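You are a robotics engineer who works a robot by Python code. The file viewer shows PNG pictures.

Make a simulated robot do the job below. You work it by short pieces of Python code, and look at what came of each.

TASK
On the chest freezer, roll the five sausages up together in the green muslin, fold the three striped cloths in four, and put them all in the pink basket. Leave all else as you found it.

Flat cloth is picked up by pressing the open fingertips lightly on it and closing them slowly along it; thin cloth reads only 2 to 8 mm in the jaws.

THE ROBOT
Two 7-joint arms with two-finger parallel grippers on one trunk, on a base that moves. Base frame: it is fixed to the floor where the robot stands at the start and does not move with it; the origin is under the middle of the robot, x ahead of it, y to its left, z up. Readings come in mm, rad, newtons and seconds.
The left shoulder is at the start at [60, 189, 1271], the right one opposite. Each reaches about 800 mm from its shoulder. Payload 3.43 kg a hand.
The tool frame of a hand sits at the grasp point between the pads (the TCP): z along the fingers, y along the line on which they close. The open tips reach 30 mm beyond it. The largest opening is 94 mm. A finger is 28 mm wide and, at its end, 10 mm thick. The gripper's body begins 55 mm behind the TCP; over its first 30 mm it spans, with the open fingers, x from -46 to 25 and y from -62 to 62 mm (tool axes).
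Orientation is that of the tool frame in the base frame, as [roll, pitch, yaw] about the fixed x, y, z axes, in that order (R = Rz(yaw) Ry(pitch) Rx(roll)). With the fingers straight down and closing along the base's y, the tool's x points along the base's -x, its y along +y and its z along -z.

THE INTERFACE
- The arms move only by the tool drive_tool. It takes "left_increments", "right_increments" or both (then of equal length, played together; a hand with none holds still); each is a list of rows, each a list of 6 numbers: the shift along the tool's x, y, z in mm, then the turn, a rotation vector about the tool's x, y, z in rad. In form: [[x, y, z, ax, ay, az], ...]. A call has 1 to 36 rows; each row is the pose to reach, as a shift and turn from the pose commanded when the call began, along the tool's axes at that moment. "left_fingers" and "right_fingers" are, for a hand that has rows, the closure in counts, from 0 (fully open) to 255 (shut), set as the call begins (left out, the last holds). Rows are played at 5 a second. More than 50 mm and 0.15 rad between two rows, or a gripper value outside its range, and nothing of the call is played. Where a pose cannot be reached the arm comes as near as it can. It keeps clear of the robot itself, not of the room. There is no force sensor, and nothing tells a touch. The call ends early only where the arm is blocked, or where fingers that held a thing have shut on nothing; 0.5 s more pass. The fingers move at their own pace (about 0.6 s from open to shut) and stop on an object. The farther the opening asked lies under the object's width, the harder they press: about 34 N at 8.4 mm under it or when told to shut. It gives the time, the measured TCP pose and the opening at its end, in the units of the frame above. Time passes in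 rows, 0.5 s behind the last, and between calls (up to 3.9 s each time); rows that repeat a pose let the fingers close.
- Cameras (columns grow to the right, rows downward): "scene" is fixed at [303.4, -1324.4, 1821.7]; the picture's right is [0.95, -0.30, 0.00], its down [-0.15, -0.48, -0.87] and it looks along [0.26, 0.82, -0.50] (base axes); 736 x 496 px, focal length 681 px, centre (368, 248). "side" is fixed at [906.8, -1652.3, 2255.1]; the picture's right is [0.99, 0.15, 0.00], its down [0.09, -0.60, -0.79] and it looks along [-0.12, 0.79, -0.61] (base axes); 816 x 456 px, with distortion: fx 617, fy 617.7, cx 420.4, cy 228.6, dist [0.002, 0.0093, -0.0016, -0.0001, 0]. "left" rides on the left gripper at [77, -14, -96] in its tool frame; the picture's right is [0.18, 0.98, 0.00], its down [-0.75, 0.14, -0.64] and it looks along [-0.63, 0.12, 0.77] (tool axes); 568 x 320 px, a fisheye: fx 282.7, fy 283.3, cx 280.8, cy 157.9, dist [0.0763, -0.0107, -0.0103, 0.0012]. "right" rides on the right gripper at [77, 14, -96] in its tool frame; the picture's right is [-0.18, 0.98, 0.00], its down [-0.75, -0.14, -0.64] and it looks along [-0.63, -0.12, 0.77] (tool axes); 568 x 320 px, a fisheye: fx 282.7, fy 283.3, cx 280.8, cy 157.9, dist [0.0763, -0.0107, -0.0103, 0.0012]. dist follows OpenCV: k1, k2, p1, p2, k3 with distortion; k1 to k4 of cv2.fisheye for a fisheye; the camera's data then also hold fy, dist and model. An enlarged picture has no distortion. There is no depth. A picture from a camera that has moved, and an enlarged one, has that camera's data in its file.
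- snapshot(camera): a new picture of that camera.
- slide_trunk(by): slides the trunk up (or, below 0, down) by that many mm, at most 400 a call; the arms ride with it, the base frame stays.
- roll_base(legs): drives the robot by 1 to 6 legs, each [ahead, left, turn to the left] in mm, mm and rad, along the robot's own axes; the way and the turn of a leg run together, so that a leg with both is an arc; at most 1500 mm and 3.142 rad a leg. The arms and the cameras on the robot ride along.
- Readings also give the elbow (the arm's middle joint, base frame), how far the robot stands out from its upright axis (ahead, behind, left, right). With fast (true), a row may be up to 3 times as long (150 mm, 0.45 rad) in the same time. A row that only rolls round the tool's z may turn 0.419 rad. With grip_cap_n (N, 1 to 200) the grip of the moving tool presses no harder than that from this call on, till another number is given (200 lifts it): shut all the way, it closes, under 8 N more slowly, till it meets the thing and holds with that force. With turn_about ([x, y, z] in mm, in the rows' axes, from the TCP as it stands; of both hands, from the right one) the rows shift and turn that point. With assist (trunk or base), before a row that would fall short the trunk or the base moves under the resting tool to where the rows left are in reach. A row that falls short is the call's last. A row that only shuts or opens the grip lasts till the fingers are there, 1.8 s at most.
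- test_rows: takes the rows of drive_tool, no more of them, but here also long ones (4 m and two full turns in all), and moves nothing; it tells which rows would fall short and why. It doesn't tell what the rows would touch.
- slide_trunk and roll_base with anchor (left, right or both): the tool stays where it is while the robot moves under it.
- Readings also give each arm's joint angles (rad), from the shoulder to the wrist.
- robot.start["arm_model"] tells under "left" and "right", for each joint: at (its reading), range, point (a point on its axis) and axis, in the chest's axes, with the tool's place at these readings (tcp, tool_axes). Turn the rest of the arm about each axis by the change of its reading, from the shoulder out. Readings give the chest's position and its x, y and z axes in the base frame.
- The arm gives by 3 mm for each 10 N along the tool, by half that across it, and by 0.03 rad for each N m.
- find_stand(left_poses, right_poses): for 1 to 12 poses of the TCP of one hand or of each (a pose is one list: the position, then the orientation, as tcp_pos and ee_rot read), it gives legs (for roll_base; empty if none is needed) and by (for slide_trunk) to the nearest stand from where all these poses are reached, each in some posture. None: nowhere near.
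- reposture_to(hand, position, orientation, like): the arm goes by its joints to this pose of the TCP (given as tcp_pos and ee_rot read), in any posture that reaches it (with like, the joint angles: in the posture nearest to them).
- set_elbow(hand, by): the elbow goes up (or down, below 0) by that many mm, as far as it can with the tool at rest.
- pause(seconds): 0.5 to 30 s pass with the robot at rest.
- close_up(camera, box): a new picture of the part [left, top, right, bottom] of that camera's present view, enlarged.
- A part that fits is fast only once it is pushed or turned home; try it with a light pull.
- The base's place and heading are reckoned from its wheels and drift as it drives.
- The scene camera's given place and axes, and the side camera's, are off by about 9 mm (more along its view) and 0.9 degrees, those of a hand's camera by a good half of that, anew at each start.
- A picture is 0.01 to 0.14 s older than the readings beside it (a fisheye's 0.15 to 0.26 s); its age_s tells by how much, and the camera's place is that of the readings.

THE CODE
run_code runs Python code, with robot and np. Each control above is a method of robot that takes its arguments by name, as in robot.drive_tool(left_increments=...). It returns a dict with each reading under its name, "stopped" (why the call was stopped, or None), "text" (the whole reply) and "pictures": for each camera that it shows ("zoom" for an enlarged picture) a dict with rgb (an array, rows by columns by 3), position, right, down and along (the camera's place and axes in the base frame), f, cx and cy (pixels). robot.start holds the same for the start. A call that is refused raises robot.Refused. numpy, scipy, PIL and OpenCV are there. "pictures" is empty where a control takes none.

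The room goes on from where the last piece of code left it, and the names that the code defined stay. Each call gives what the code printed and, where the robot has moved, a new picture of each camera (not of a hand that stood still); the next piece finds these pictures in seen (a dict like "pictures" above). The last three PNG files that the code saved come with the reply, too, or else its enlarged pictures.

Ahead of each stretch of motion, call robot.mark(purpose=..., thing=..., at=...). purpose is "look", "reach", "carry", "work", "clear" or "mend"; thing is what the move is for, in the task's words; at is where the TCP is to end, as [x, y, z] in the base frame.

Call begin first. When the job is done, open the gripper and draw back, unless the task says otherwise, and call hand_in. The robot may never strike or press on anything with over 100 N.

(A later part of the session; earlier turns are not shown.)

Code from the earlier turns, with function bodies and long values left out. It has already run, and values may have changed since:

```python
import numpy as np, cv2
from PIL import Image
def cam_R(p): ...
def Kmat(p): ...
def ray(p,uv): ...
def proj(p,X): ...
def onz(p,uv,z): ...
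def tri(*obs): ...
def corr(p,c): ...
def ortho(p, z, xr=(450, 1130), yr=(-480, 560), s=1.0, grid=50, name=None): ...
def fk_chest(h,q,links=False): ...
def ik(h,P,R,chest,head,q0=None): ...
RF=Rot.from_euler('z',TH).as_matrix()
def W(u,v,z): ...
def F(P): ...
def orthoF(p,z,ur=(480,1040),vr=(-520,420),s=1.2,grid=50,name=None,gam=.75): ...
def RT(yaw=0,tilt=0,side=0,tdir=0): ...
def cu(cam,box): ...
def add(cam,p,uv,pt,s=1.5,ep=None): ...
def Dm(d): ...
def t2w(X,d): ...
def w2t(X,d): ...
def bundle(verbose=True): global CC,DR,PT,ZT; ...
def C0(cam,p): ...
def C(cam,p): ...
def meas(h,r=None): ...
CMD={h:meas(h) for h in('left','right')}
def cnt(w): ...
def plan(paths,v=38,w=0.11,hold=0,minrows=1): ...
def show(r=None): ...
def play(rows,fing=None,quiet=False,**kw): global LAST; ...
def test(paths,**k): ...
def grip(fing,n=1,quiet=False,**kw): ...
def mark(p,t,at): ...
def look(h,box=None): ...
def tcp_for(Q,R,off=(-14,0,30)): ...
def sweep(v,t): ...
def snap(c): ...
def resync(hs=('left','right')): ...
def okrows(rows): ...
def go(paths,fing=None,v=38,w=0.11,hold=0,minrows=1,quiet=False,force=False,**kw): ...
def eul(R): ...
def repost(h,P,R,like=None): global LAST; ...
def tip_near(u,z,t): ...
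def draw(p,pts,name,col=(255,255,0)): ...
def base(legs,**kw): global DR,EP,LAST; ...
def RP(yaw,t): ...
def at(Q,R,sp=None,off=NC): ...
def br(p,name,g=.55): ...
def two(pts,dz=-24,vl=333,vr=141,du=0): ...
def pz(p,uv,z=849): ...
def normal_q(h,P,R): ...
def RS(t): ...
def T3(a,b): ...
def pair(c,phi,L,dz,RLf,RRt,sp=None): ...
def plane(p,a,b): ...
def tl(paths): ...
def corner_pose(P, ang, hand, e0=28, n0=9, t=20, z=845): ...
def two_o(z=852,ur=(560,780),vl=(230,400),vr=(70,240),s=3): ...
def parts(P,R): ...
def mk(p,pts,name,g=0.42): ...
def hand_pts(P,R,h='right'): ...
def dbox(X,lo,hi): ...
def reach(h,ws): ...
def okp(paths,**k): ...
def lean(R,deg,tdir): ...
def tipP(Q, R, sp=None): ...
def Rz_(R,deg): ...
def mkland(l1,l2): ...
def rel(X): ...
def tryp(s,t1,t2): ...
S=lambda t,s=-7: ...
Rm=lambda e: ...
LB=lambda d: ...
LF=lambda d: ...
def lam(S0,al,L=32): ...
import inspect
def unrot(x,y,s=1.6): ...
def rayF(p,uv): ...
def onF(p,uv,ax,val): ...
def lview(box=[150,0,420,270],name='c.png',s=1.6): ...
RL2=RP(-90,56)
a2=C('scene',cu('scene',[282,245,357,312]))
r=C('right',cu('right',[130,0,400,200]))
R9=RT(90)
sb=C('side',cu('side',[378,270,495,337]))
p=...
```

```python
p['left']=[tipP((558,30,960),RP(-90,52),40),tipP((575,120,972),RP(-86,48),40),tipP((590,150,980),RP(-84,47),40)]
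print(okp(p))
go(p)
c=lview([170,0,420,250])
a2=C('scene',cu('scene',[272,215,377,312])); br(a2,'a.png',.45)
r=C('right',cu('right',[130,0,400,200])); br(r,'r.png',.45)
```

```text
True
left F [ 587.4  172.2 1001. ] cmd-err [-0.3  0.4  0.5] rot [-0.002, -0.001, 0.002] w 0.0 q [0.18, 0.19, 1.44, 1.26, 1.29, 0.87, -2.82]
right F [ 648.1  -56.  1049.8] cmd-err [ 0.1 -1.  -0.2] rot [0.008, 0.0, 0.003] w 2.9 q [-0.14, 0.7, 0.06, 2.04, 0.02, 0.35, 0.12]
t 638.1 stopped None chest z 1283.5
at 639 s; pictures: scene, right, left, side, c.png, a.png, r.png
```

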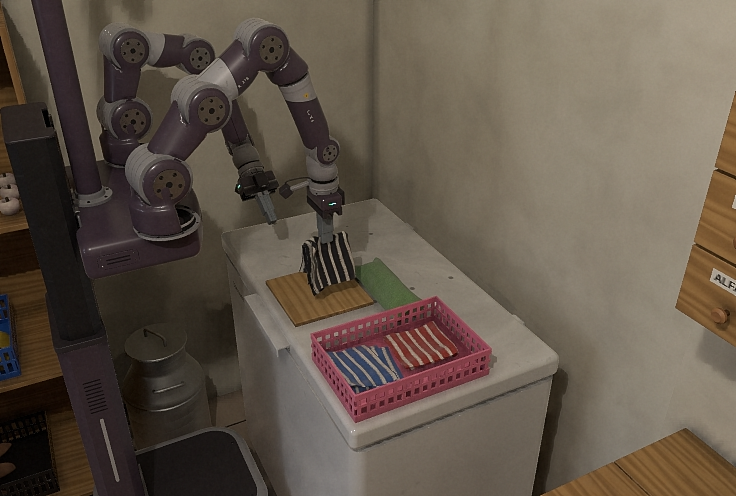

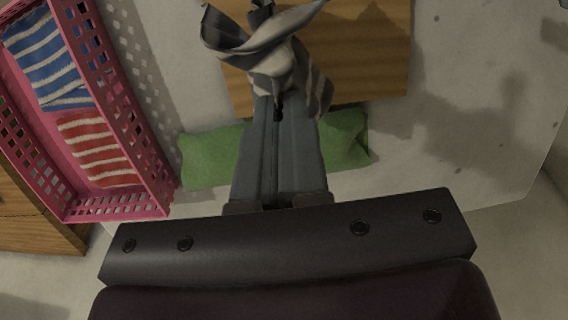

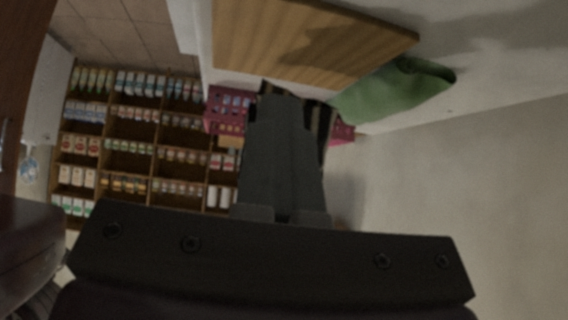

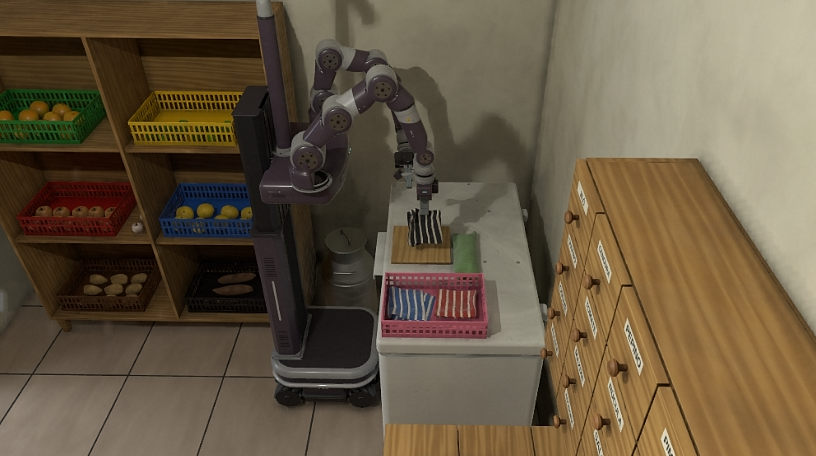

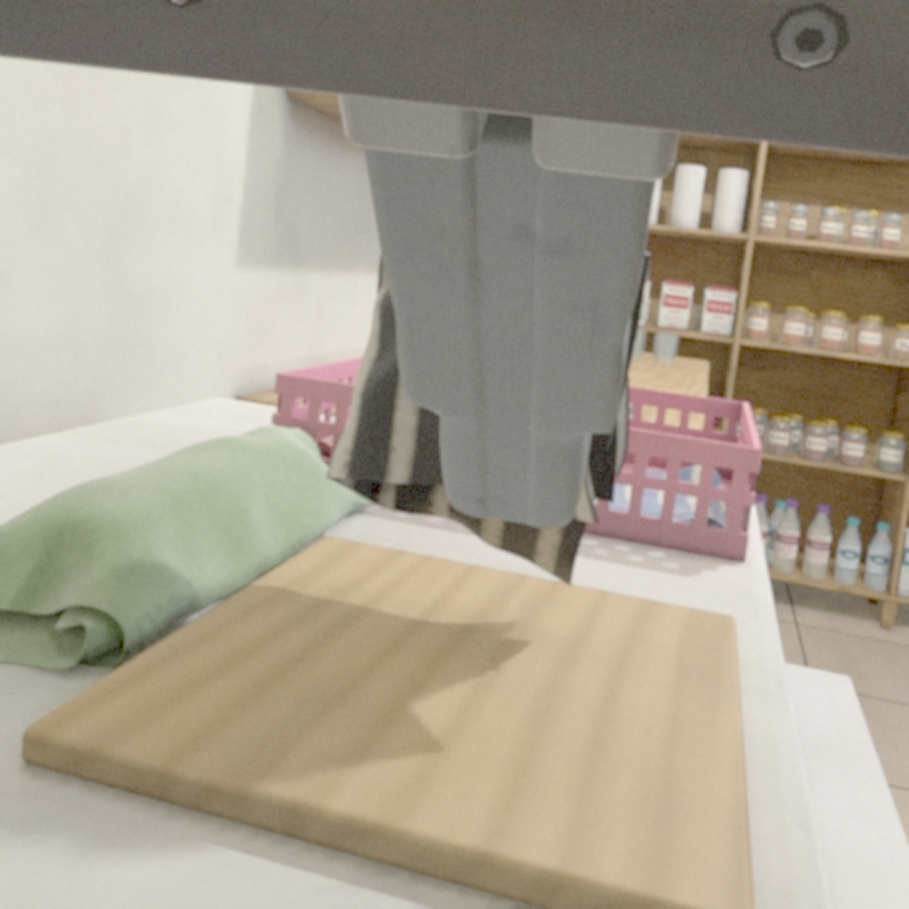

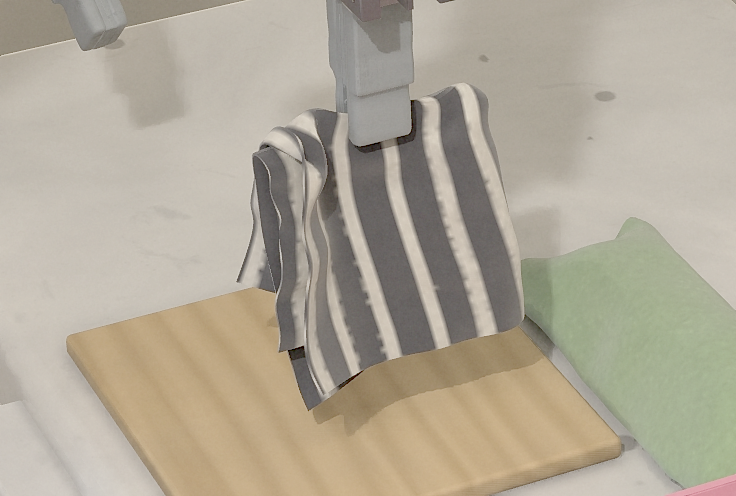

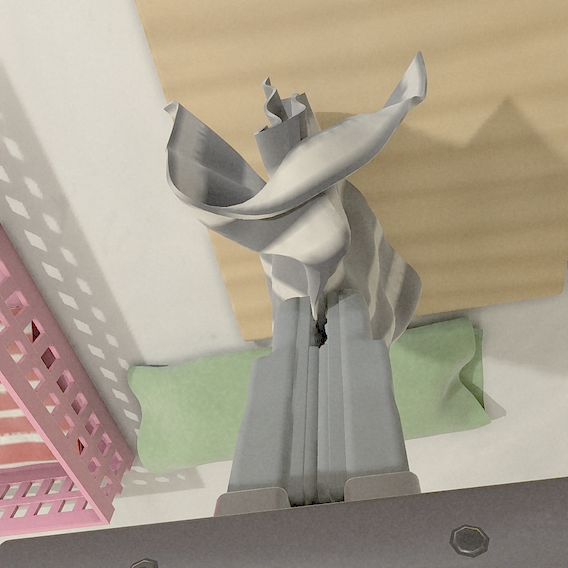

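```python
b=C('side',cu('side',[395,200,465,255])); br(b,'b.png',.42)
a3=C('scene',cu('scene',[295,228,365,300])); br(a3,'a.png',.42)
print('Bouter',T3((a2,(237,283)),(r,(420,52))))
print('low',T3((a2,(310,410)),(c,unrot(570,585))))
print('other',T3((a2,(279,351)),(c,unrot(612,500))),T3((a2,(279,351)),(c,unrot(596,522))))
print('Aouter',T3((a2,(325,397)),(r,(170,105))))
print('B fold side',onF(c,unrot(330,475),1,-40),onF(c,unrot(330,475),1,-20))
```

```text
Bouter (array([592.6, -10. , 923.3]), [0.4, 0.4])
low (array([602.6, -69. , 881.9]), [0.8, 0.8])
other (array([589.5, -68.9, 920. ]), [0.2, 0.2]) (array([593.6, -58.3, 912.6]), [0.3, 0.3])
Aouter (array([ 594.8, -108.7,  916.3]), [0.7, 0.7])
B fold side [701. -40. 916.] [693. -20. 922.]
at 639 s; pictures: b.png, a.png
```

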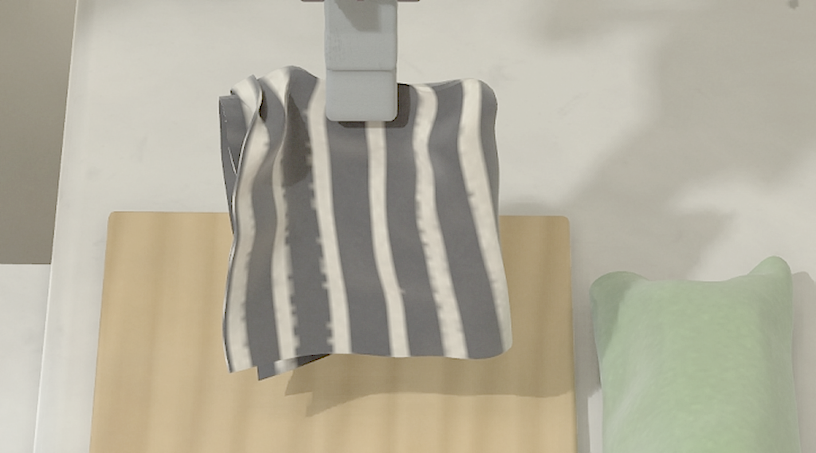

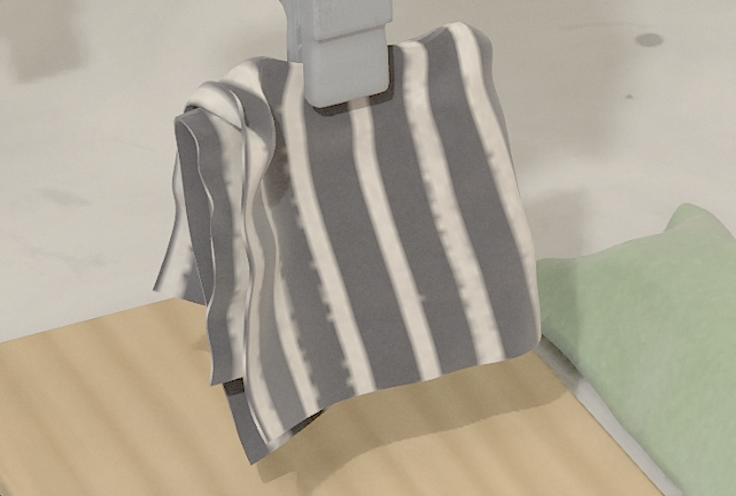

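```python
R9=RT(90)
mark('carry','black striped cloth',(598,-323,912))
p={'right':[tipP((672,-110,1066),RT(20),26),tipP((725,-235,1078),lean(RT(58),5,0),26),tipP((762,-328,1056),lean(RT(86),7,0),22),tipP((768,-334,1008),lean(R9,4,0),16)],
   'left':[((580,215,1025),RP(-70,38),40),((570,290,1050),RP(-45,24),40),((565,340,1060),RP(-22,13),40),((565,355,1060),RP(-10,10),40)]}
print(okp(p))
go(p,fing={'left':90})
sb=C('side',cu('side',[400,235,500,330])); br(sb,'b.png',.45)
a2=C('scene',cu('scene',[340,255,490,400])); br(a2,'a.png',.45)
r=C('right',cu('right',[130,0,400,200])); br(r,'r.png',.45)
```

```text
True
left F [ 565.4  354.9 1060.1] cmd-err [ 0.4 -0.1  0.1] rot [-0.004, 0.002, 0.002] w 89.6 q [0.36, 0.24, 0.57, 2.16, 1.31, 0.1, -1.84]
right F [ 766.8 -335.9 1037.2] cmd-err [ 0.9 -1.9 -0.7] rot [0.003, 0.001, -0.003] w 2.9 q [0.46, 1.11, -0.06, 1.28, 0.05, 0.75, -2.06]
t 643.6 stopped None chest z 1284.3
at 644 s; pictures: scene, right, left, side, b.png, a.png, r.png
```

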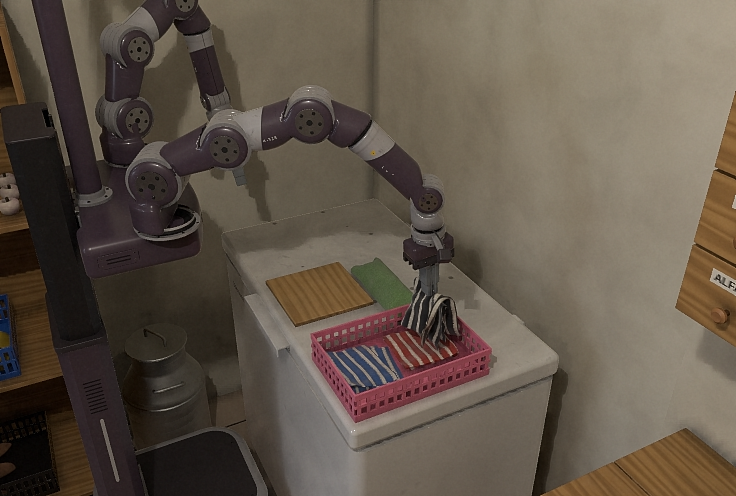

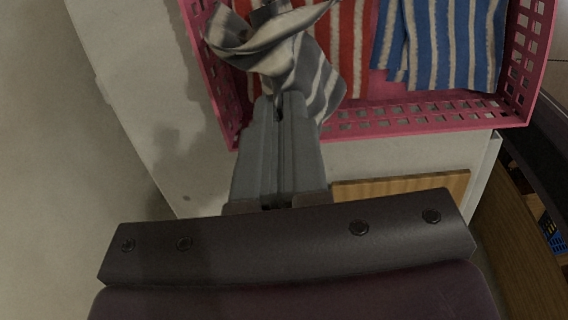

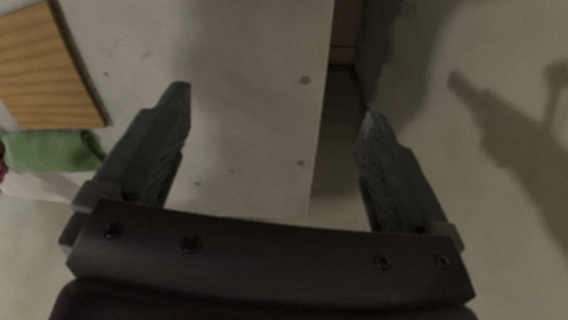

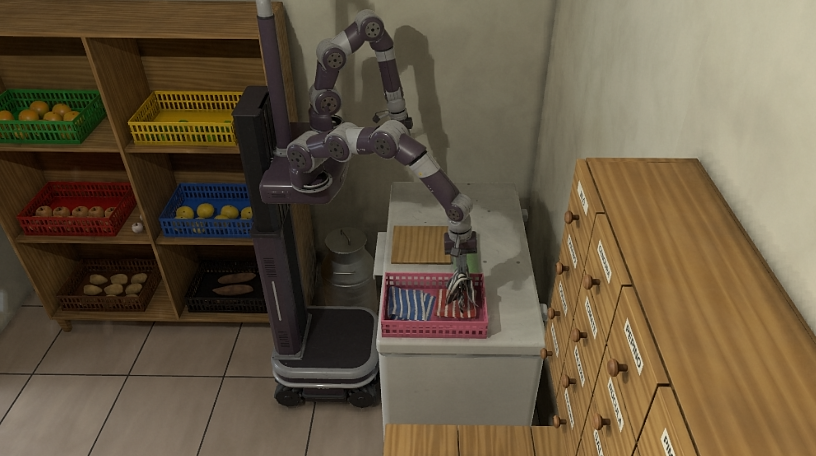

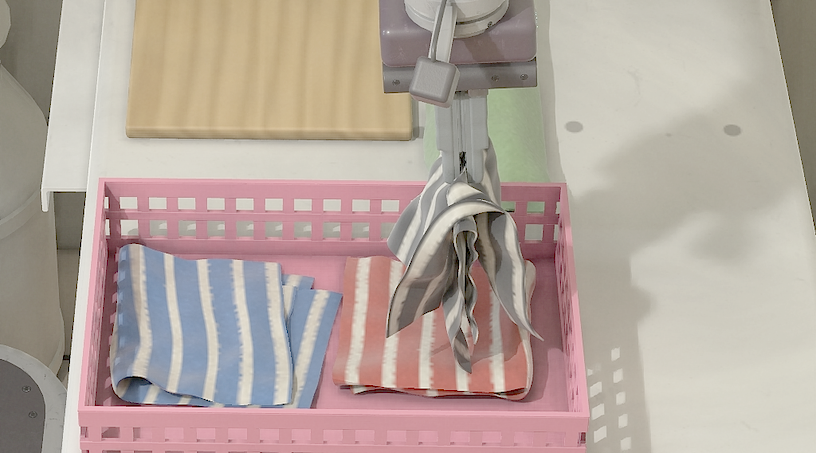

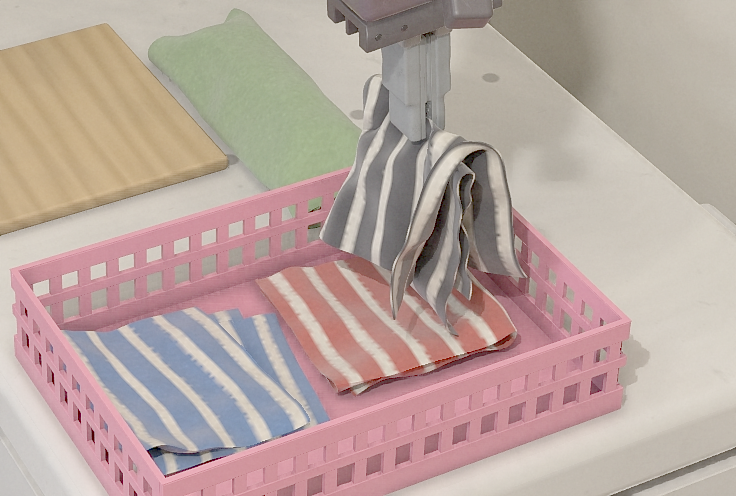

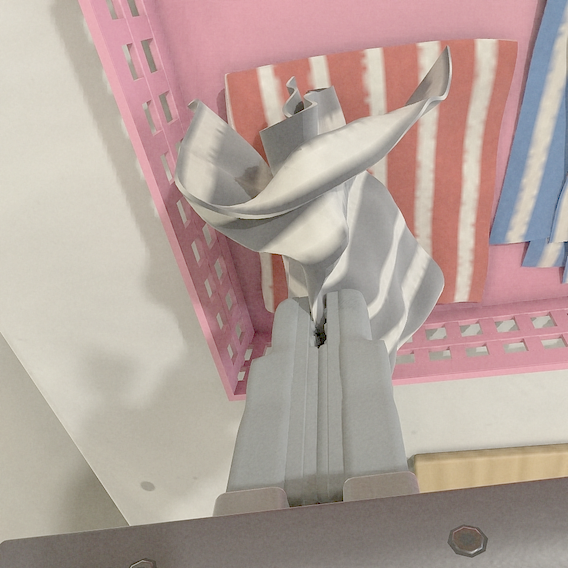

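```python
print('Bouter corner',T3((sb,(387,337)),(a2,(393,318))),T3((sb,(387,337)),(r,(447,48))))
print('B fold side',T3((sb,(388,242)),(a2,(322,235))))
print('Binner',T3((sb,(468,375)),(a2,(457,336))))
print('Aouter',T3((sb,(543,340)),(a2,(526,277))))
print('tips',T3((sb,(462,180)),(a2,(425,141))),F(CMD['right'][0]+CMD['right'][1][:,2]*30))
z=C('scene',cu('scene',[395,280,470,355])); br(z,'a.png',.42)
z2=C('side',cu('side',[440,262,485,317])); br(z2,'b.png',.42)
```

```text
Bouter corner (array([ 716.4, -392.9,  911.2]), [0.0, 0.0]) (array([ 718.3, -389.8,  907.6]), [1.8, 1.8])
B fold side (array([ 718.6, -300.9,  910.9]), [1.3, 1.3])
Binner (array([ 770.6, -385. ,  870.4]), [0.7, 0.7])
Aouter (array([ 817.6, -387.9,  904.4]), [0.4, 0.4])
tips (array([ 763.2, -344.4, 1001.1]), [2.0, 2.0]) [ 768. -334. 1008.]
at 644 s; pictures: a.png, b.png
```

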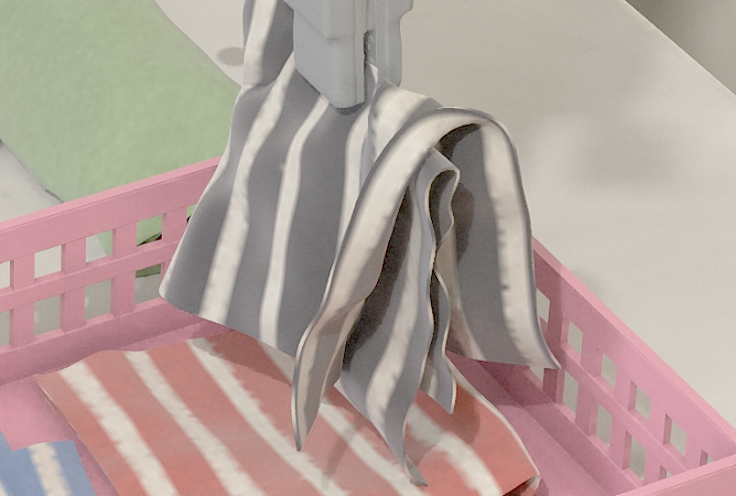

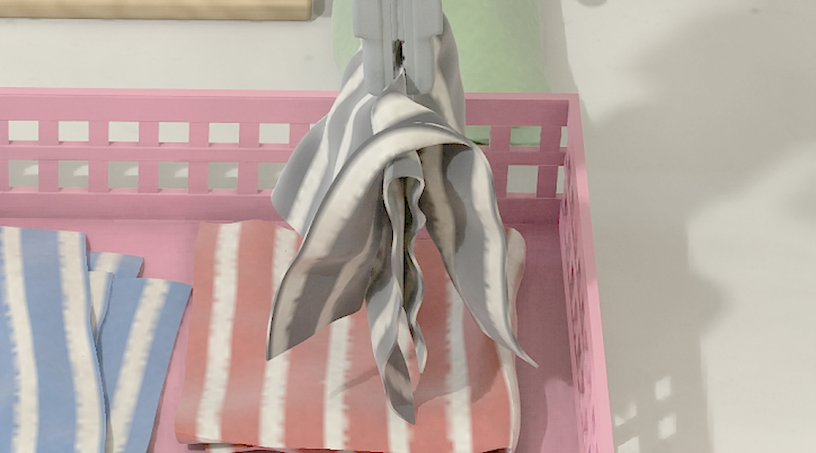

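```python
p={'right':[tipP((788,-328,1004),lean(R9,8,0),16),tipP((785,-326,978),lean(R9,6,0),14),tipP((777,-326,959),lean(R9,4,0),12),tipP((752,-323,955),lean(R9,2,0),12),tipP((715,-322,955),R9,14),tipP((678,-322,951),lean(R9,3,180),14)]}
print(okp(p))
go(p)
def bask():
    global sb,a2,r
    sb=C('side',cu('side',[390,255,490,325])); br(sb,'b.png',.45)
    a2=C('scene',cu('scene',[330,280,470,400])); br(a2,'a.png',.45)
    r=C('right',cu('right',[90,0,400,220])); br(r,'r.png',.45)
bask()
```

```text
True
left F [ 565.6  354.9 1060.1] cmd-err [ 0.6 -0.1  0.1] rot [-0.004, 0.002, 0.001] w 89.6 q [0.36, 0.24, 0.57, 2.16, 1.31, 0.1, -1.84]
right F [ 679.8 -322.4  979.9] cmd-err [ 0.2 -0.4 -1.1] rot [-0.002, -0.002, -0.002] w 2.9 q [0.49, 1.02, 0.1, 1.52, -0.05, 0.55, -2.02]
t 647.7 stopped None chest z 1284.3
at 648 s; pictures: scene, right, side, b.png, a.png, r.png
```

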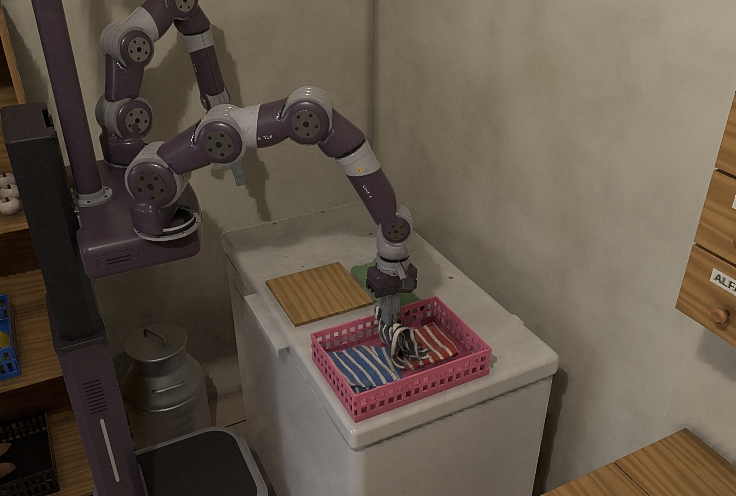

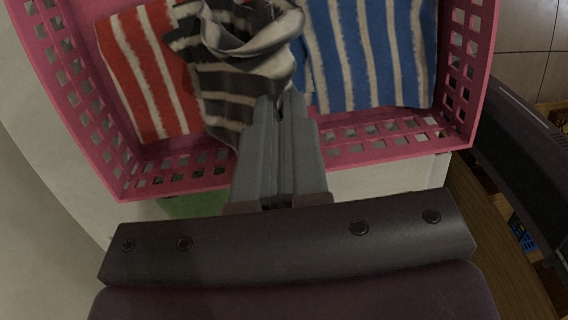

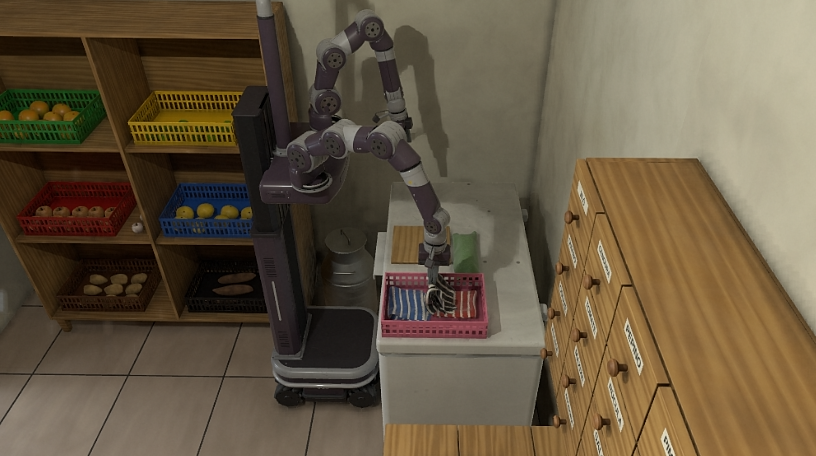

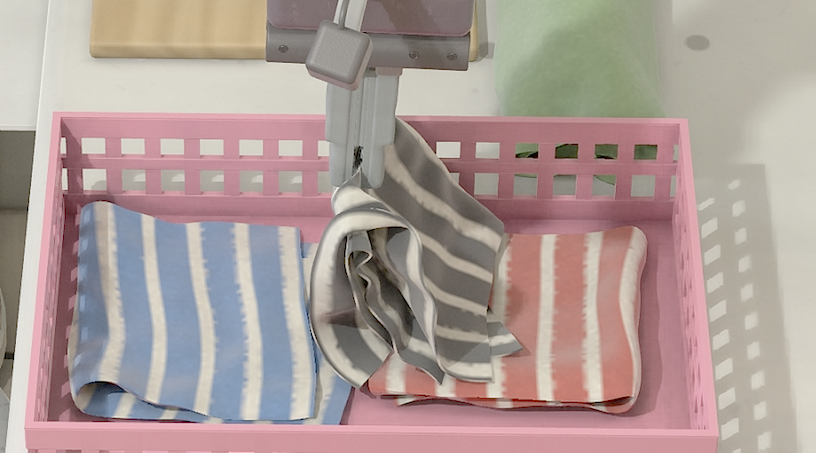

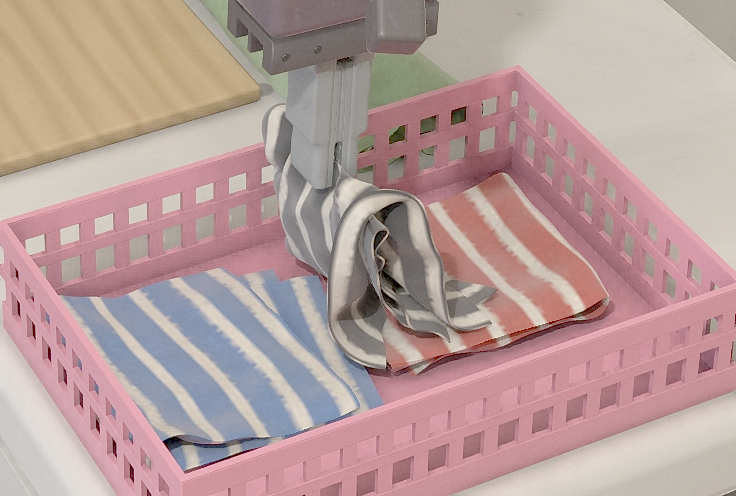

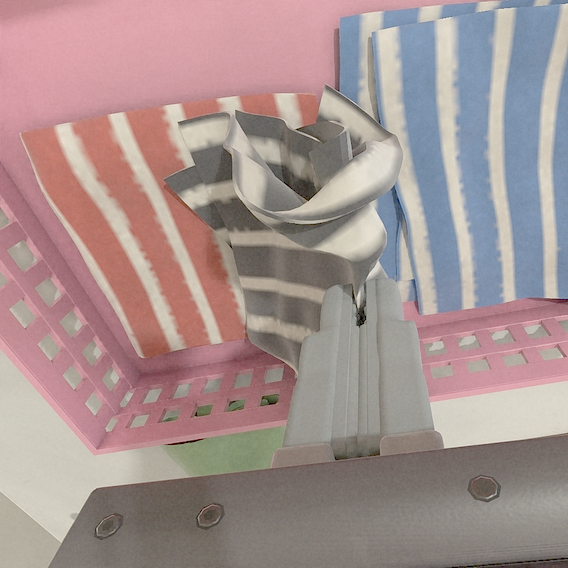

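```python
p={'right':[tipP((655,-322,942),lean(R9,3,180),12),tipP((630,-323,928),lean(R9,3,180),12),tipP((608,-324,907),lean(R9,2,180),12),tipP((592,-325,885),R9,10)]}
print(okp(p))
go(p)
bask()
```

```text
True
left F [ 565.5  354.8 1060. ] cmd-err [ 0.5 -0.2  0. ] rot [-0.004, 0.002, 0.001] w 89.6 q [0.36, 0.24, 0.57, 2.16, 1.31, 0.1, -1.84]
right F [ 592.1 -325.1  914.2] cmd-err [ 0.1 -0.1 -0.8] rot [0.002, 0.002, -0.0] w 2.9 q [0.62, 1.01, 0.26, 1.71, 0.0, 0.16, -2.2]
t 650.3 stopped None chest z 1284.4
at 650 s; pictures: scene, right, side, b.png, a.png, r.png
```

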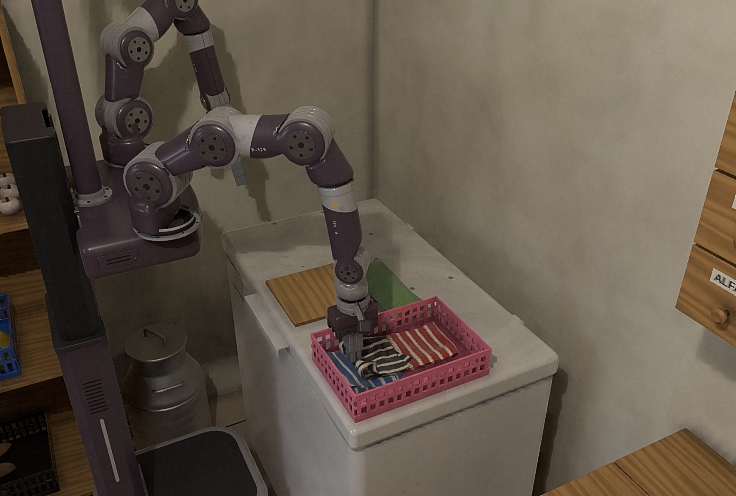

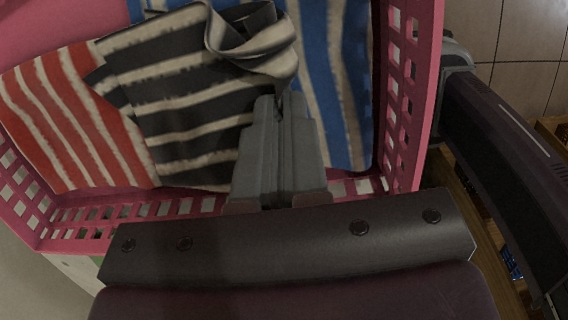

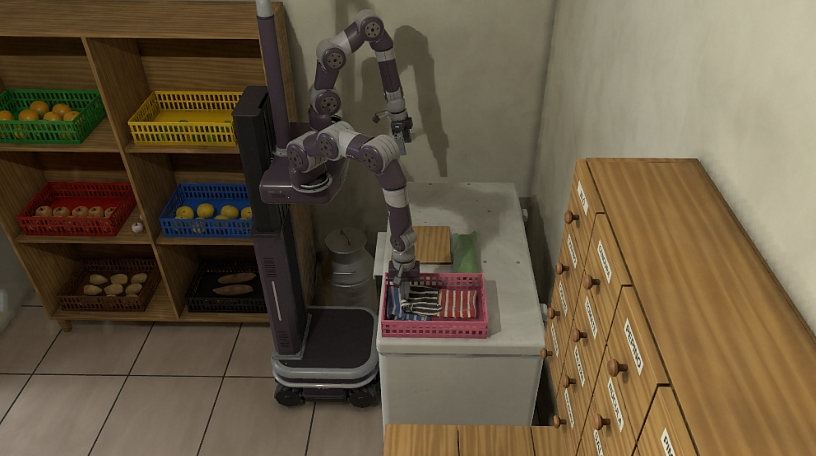

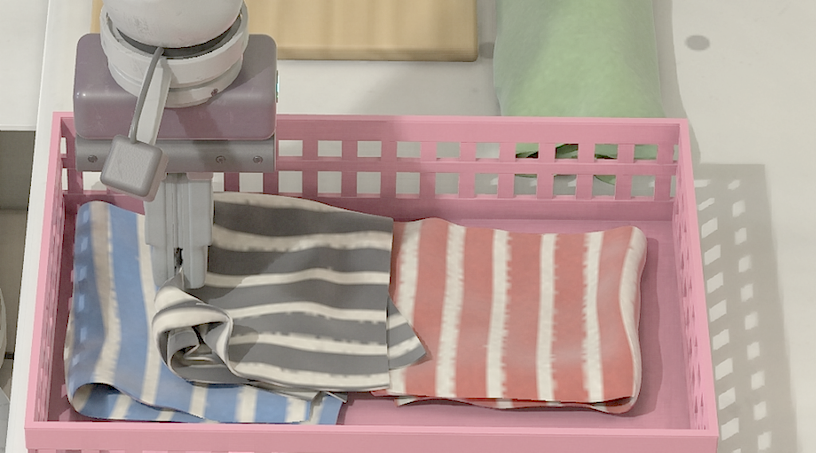

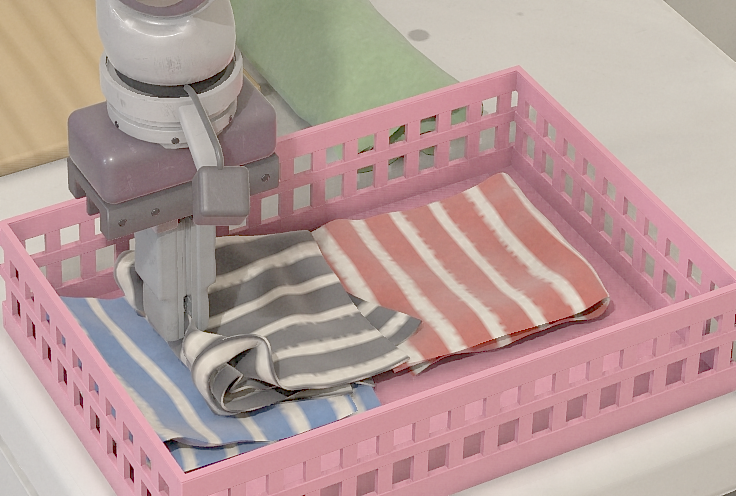

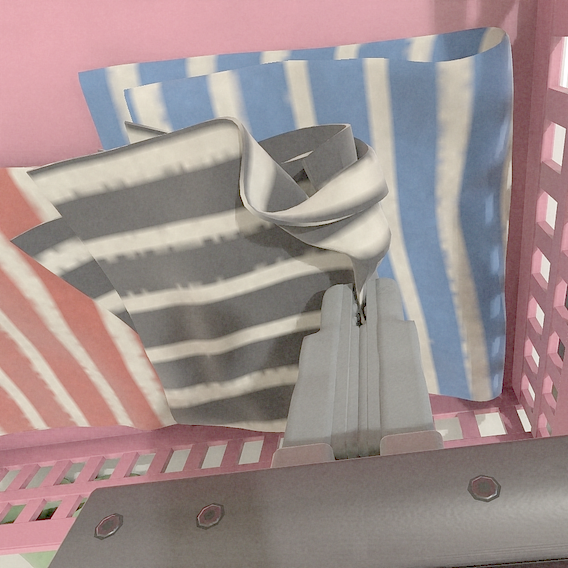

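```python
z2=C('side',cu('side',[398,285,452,322])); br(z2,'b.png',.45)
z=C('scene',cu('scene',[350,330,420,385])); br(z,'a.png',.45)
print('Bouter',T3((sb,(318,398)),(r,(127,124))))
print('Aouter',T3((sb,(388,388)),(r,(27,171))))
print('Binner',T3((sb,(431,357)),(r,(11,241))))
print('A fold',T3((sb,(392,219)),(r,(176,422))))
orthoF(sb,866,ur=(510,780),vr=(-430,-230),s=3.2,grid=50,name='o.png',gam=.5)
```

```text
Bouter (array([ 656. , -393.8,  863.4]), [0.9, 0.9])
Aouter (array([ 691. , -388.4,  867. ]), [0.8, 0.8])
Binner (array([ 711.7, -368.8,  868.1]), [0.3, 0.3])
A fold (array([ 693.2, -275.8,  871.6]), [0.3, 0.3])
at 650 s; pictures: b.png, a.png, o.png
```

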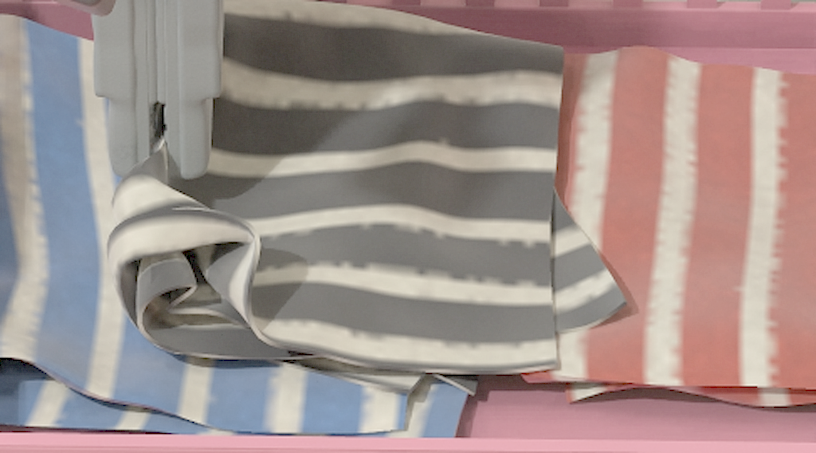

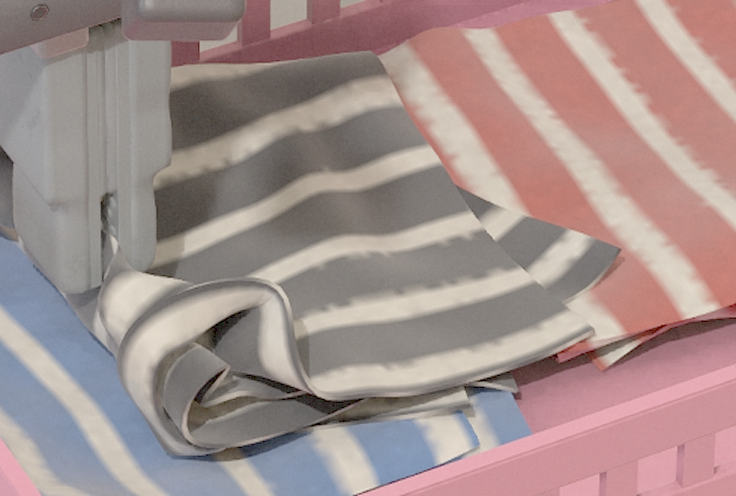

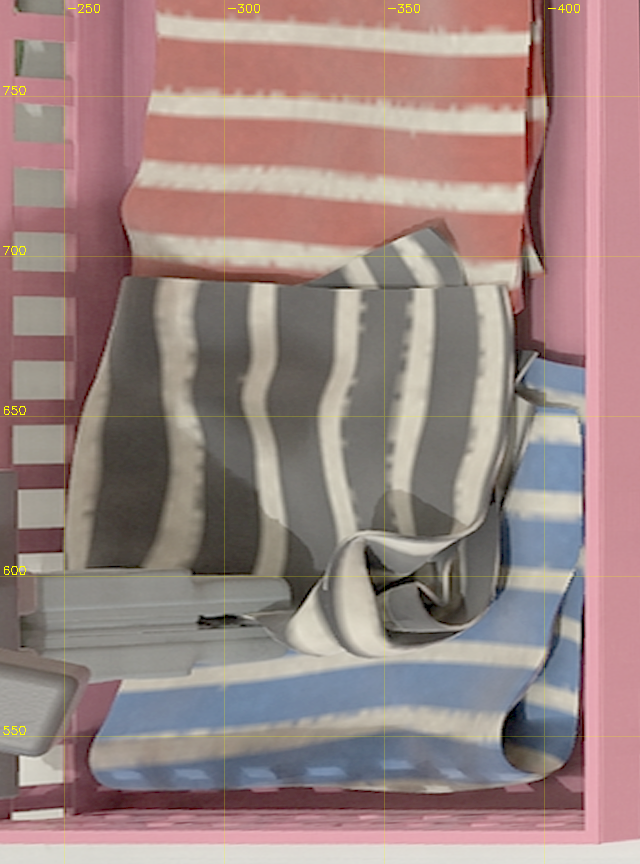

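```python
mark('clear','black striped cloth',(640,-300,1020))
go({'right':[tipP((589,-325,883),R9,6)]},fing={'right':22},hold=2,quiet=True)
go({'right':[tipP((584,-325,905),R9,12),tipP((590,-322,955),R9,30),tipP((650,-270,1000),R9,36)]})
bask()
```

```text
left F [ 565.4  355.  1060.1] cmd-err [ 0.4 -0.   0.1] rot [-0.004, 0.002, 0.001] w 89.6 q [0.36, 0.24, 0.57, 2.16, 1.31, 0.1, -1.84]
right F [ 650.7 -270.  1030.1] cmd-err [0.7 0.  0.1] rot [0.0, 0.004, -0.0] w 22.1 q [0.42, 0.74, 0.18, 1.8, 0.0, 0.42, -2.0]
t 653.2 stopped None chest z 1284.4
at 653 s; pictures: scene, right, side, b.png, a.png, r.png
```

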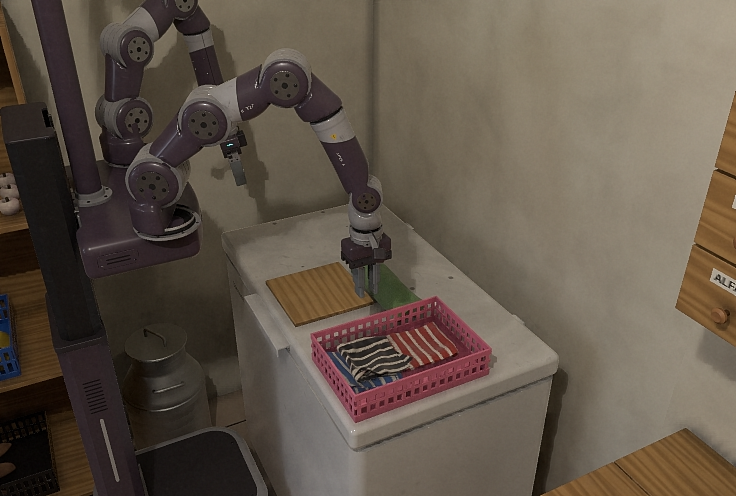

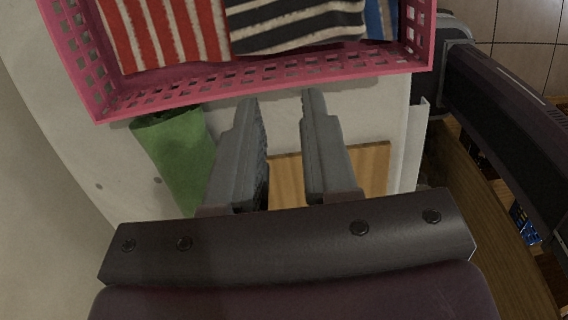

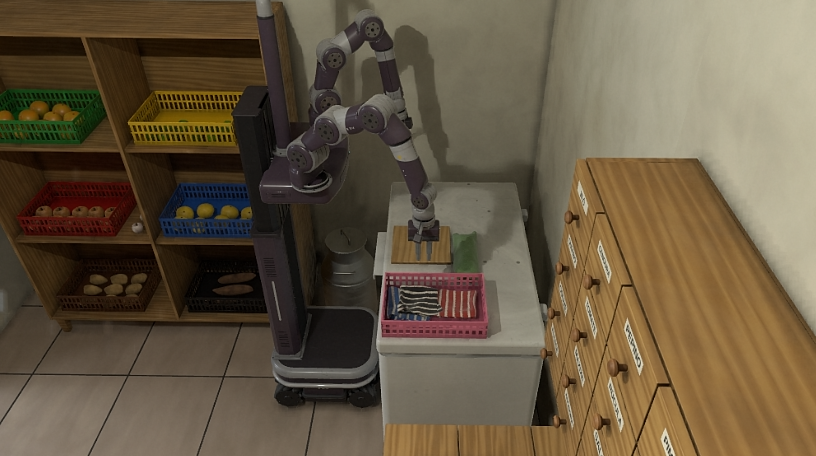

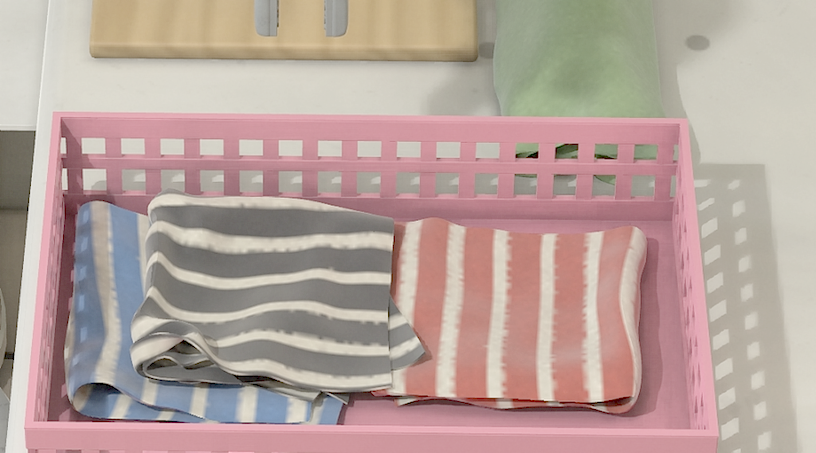

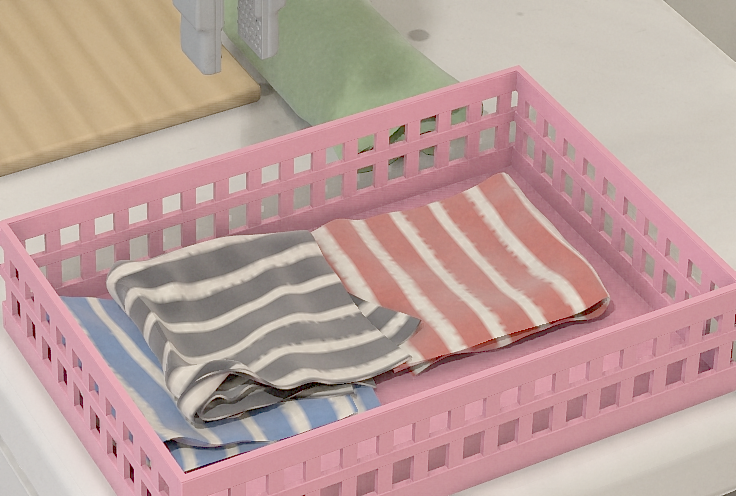

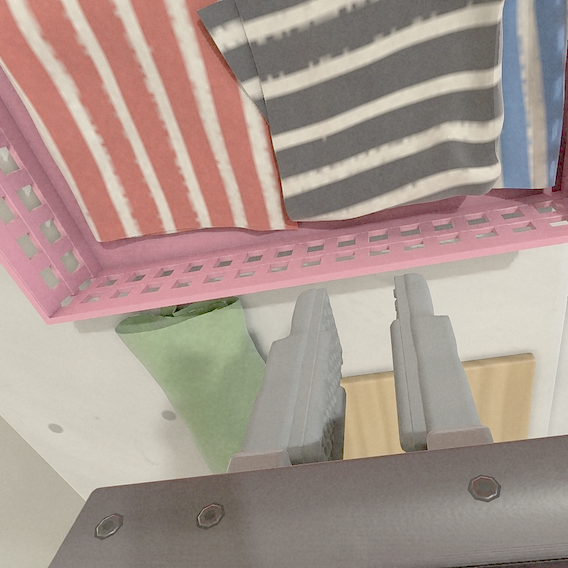

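```python
s1=C('side',cu('side',[430,215,505,290])); s2=C('scene',cu('scene',[335,245,440,325]))
br(s1,'b.png',.6); br(s2,'a.png',.6)
orthoF(s1,875,ur=(720,890),vr=(-250,80),s=2.6,grid=50,name='o.png',gam=.6)
for nm,(y0,y1) in {'A':(90,180),'B':(-90,0),'C':(90,0)}.items():
    ws=[((740,-170,1000),RT((90+y0)/2)),((801,-88,960),RT(y0)),((801,-88,885),RT(y0)),((790,-100,1010),RT(y0)),((735,-230,1020),RT((y0+y1)/2)),((682,-360,1000),RT(y1)),((682,-396,890),RT(y1))]
    print(nm); tl({'right':ws})
```

```text
A
right hand would fall short: row 6, 7 (row 6: joint 7 at its end (1 is at the shoulder); short by 90.0 mm and 0.489 rad; another posture of the arm reaches the last pose; with assist the robot looks for a place from which the rows are in reach)
B
every row is in reach
C
every row is in reach
at 653 s; pictures: scene, side, b.png, a.png, o.png
```

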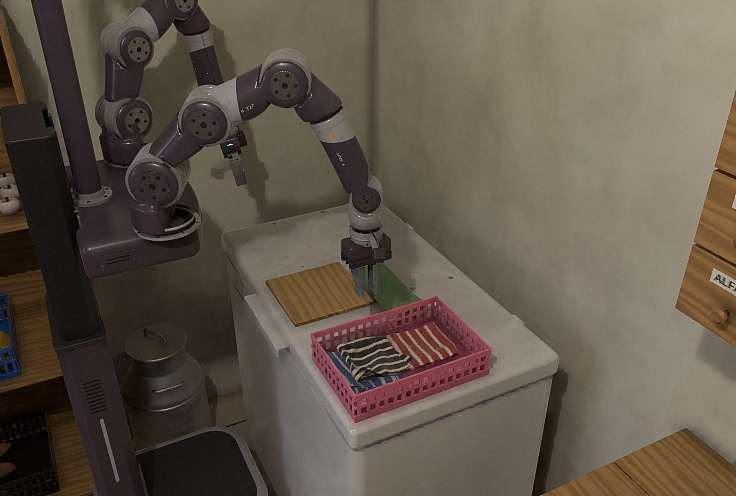

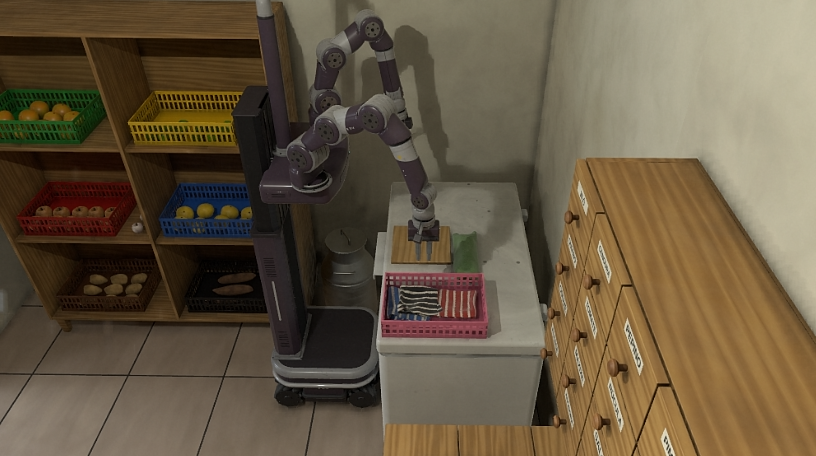

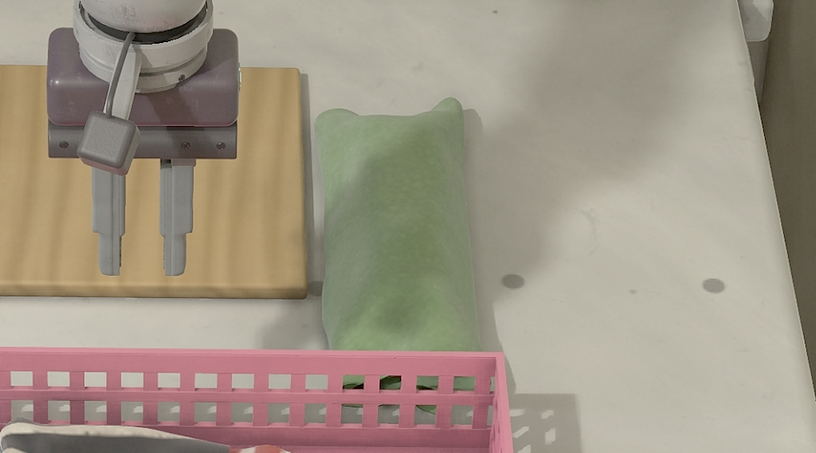

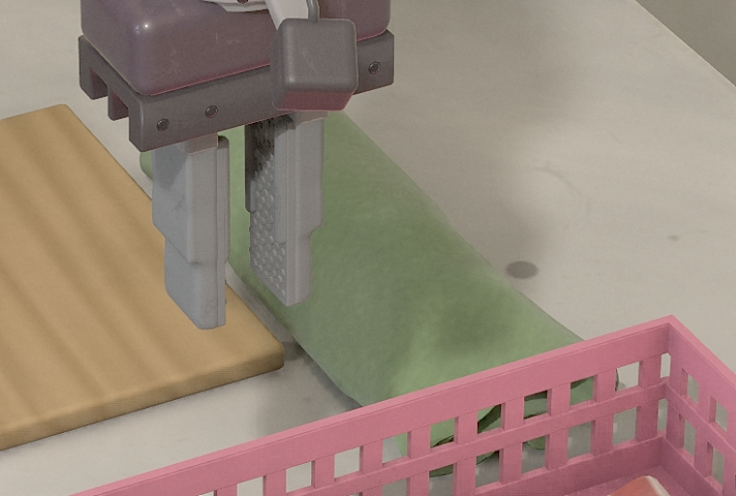

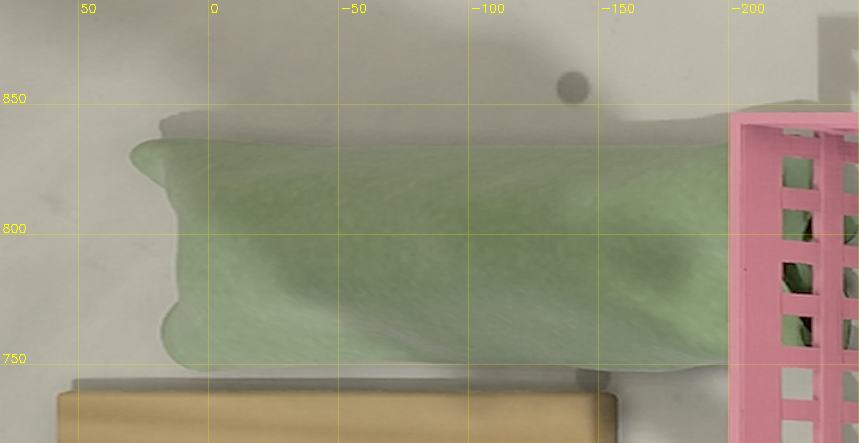

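```python
mark('reach','sausages rolled in the green muslin',(800,-90,885))
p={'right':[((700,-205,1020),RT(35),30),((760,-135,995),RT(-30),30),((798,-91,950),RT(-88),30)]}
print(okp(p,w=0.14))
go(p,w=0.14,fing={'right':92},grip_cap_n=18)
r=snap('right'); Image.fromarray(cv2.resize(np.clip((r['rgb']/255.)**.6*280,0,255).astype(np.uint8),None,fx=2,fy=2,interpolation=cv2.INTER_CUBIC)).save('r.png')
s1=C('side',cu('side',[430,205,505,290])); br(s1,'b.png',.6)
orthoF(r,872,ur=(720,890),vr=(-250,80),s=2.6,grid=50,name='o.png',gam=.6)
```

```text
True
left F [ 565.6  355.7 1059.9] cmd-err [ 0.6  0.7 -0.1] rot [-0.006, 0.003, 0.001] w 89.6 q [0.36, 0.24, 0.57, 2.16, 1.31, 0.1, -1.84]
right F [798.6 -90.4 949.5] cmd-err [ 0.6  0.6 -0.5] rot [-0.002, 0.004, 0.003] w 92.2 q [-0.03, 1.23, 0.08, 1.15, -0.0, 0.68, 1.57]
t 659.5 stopped None chest z 1284.5
at 660 s; pictures: scene, right, side, r.png, b.png, o.png
```

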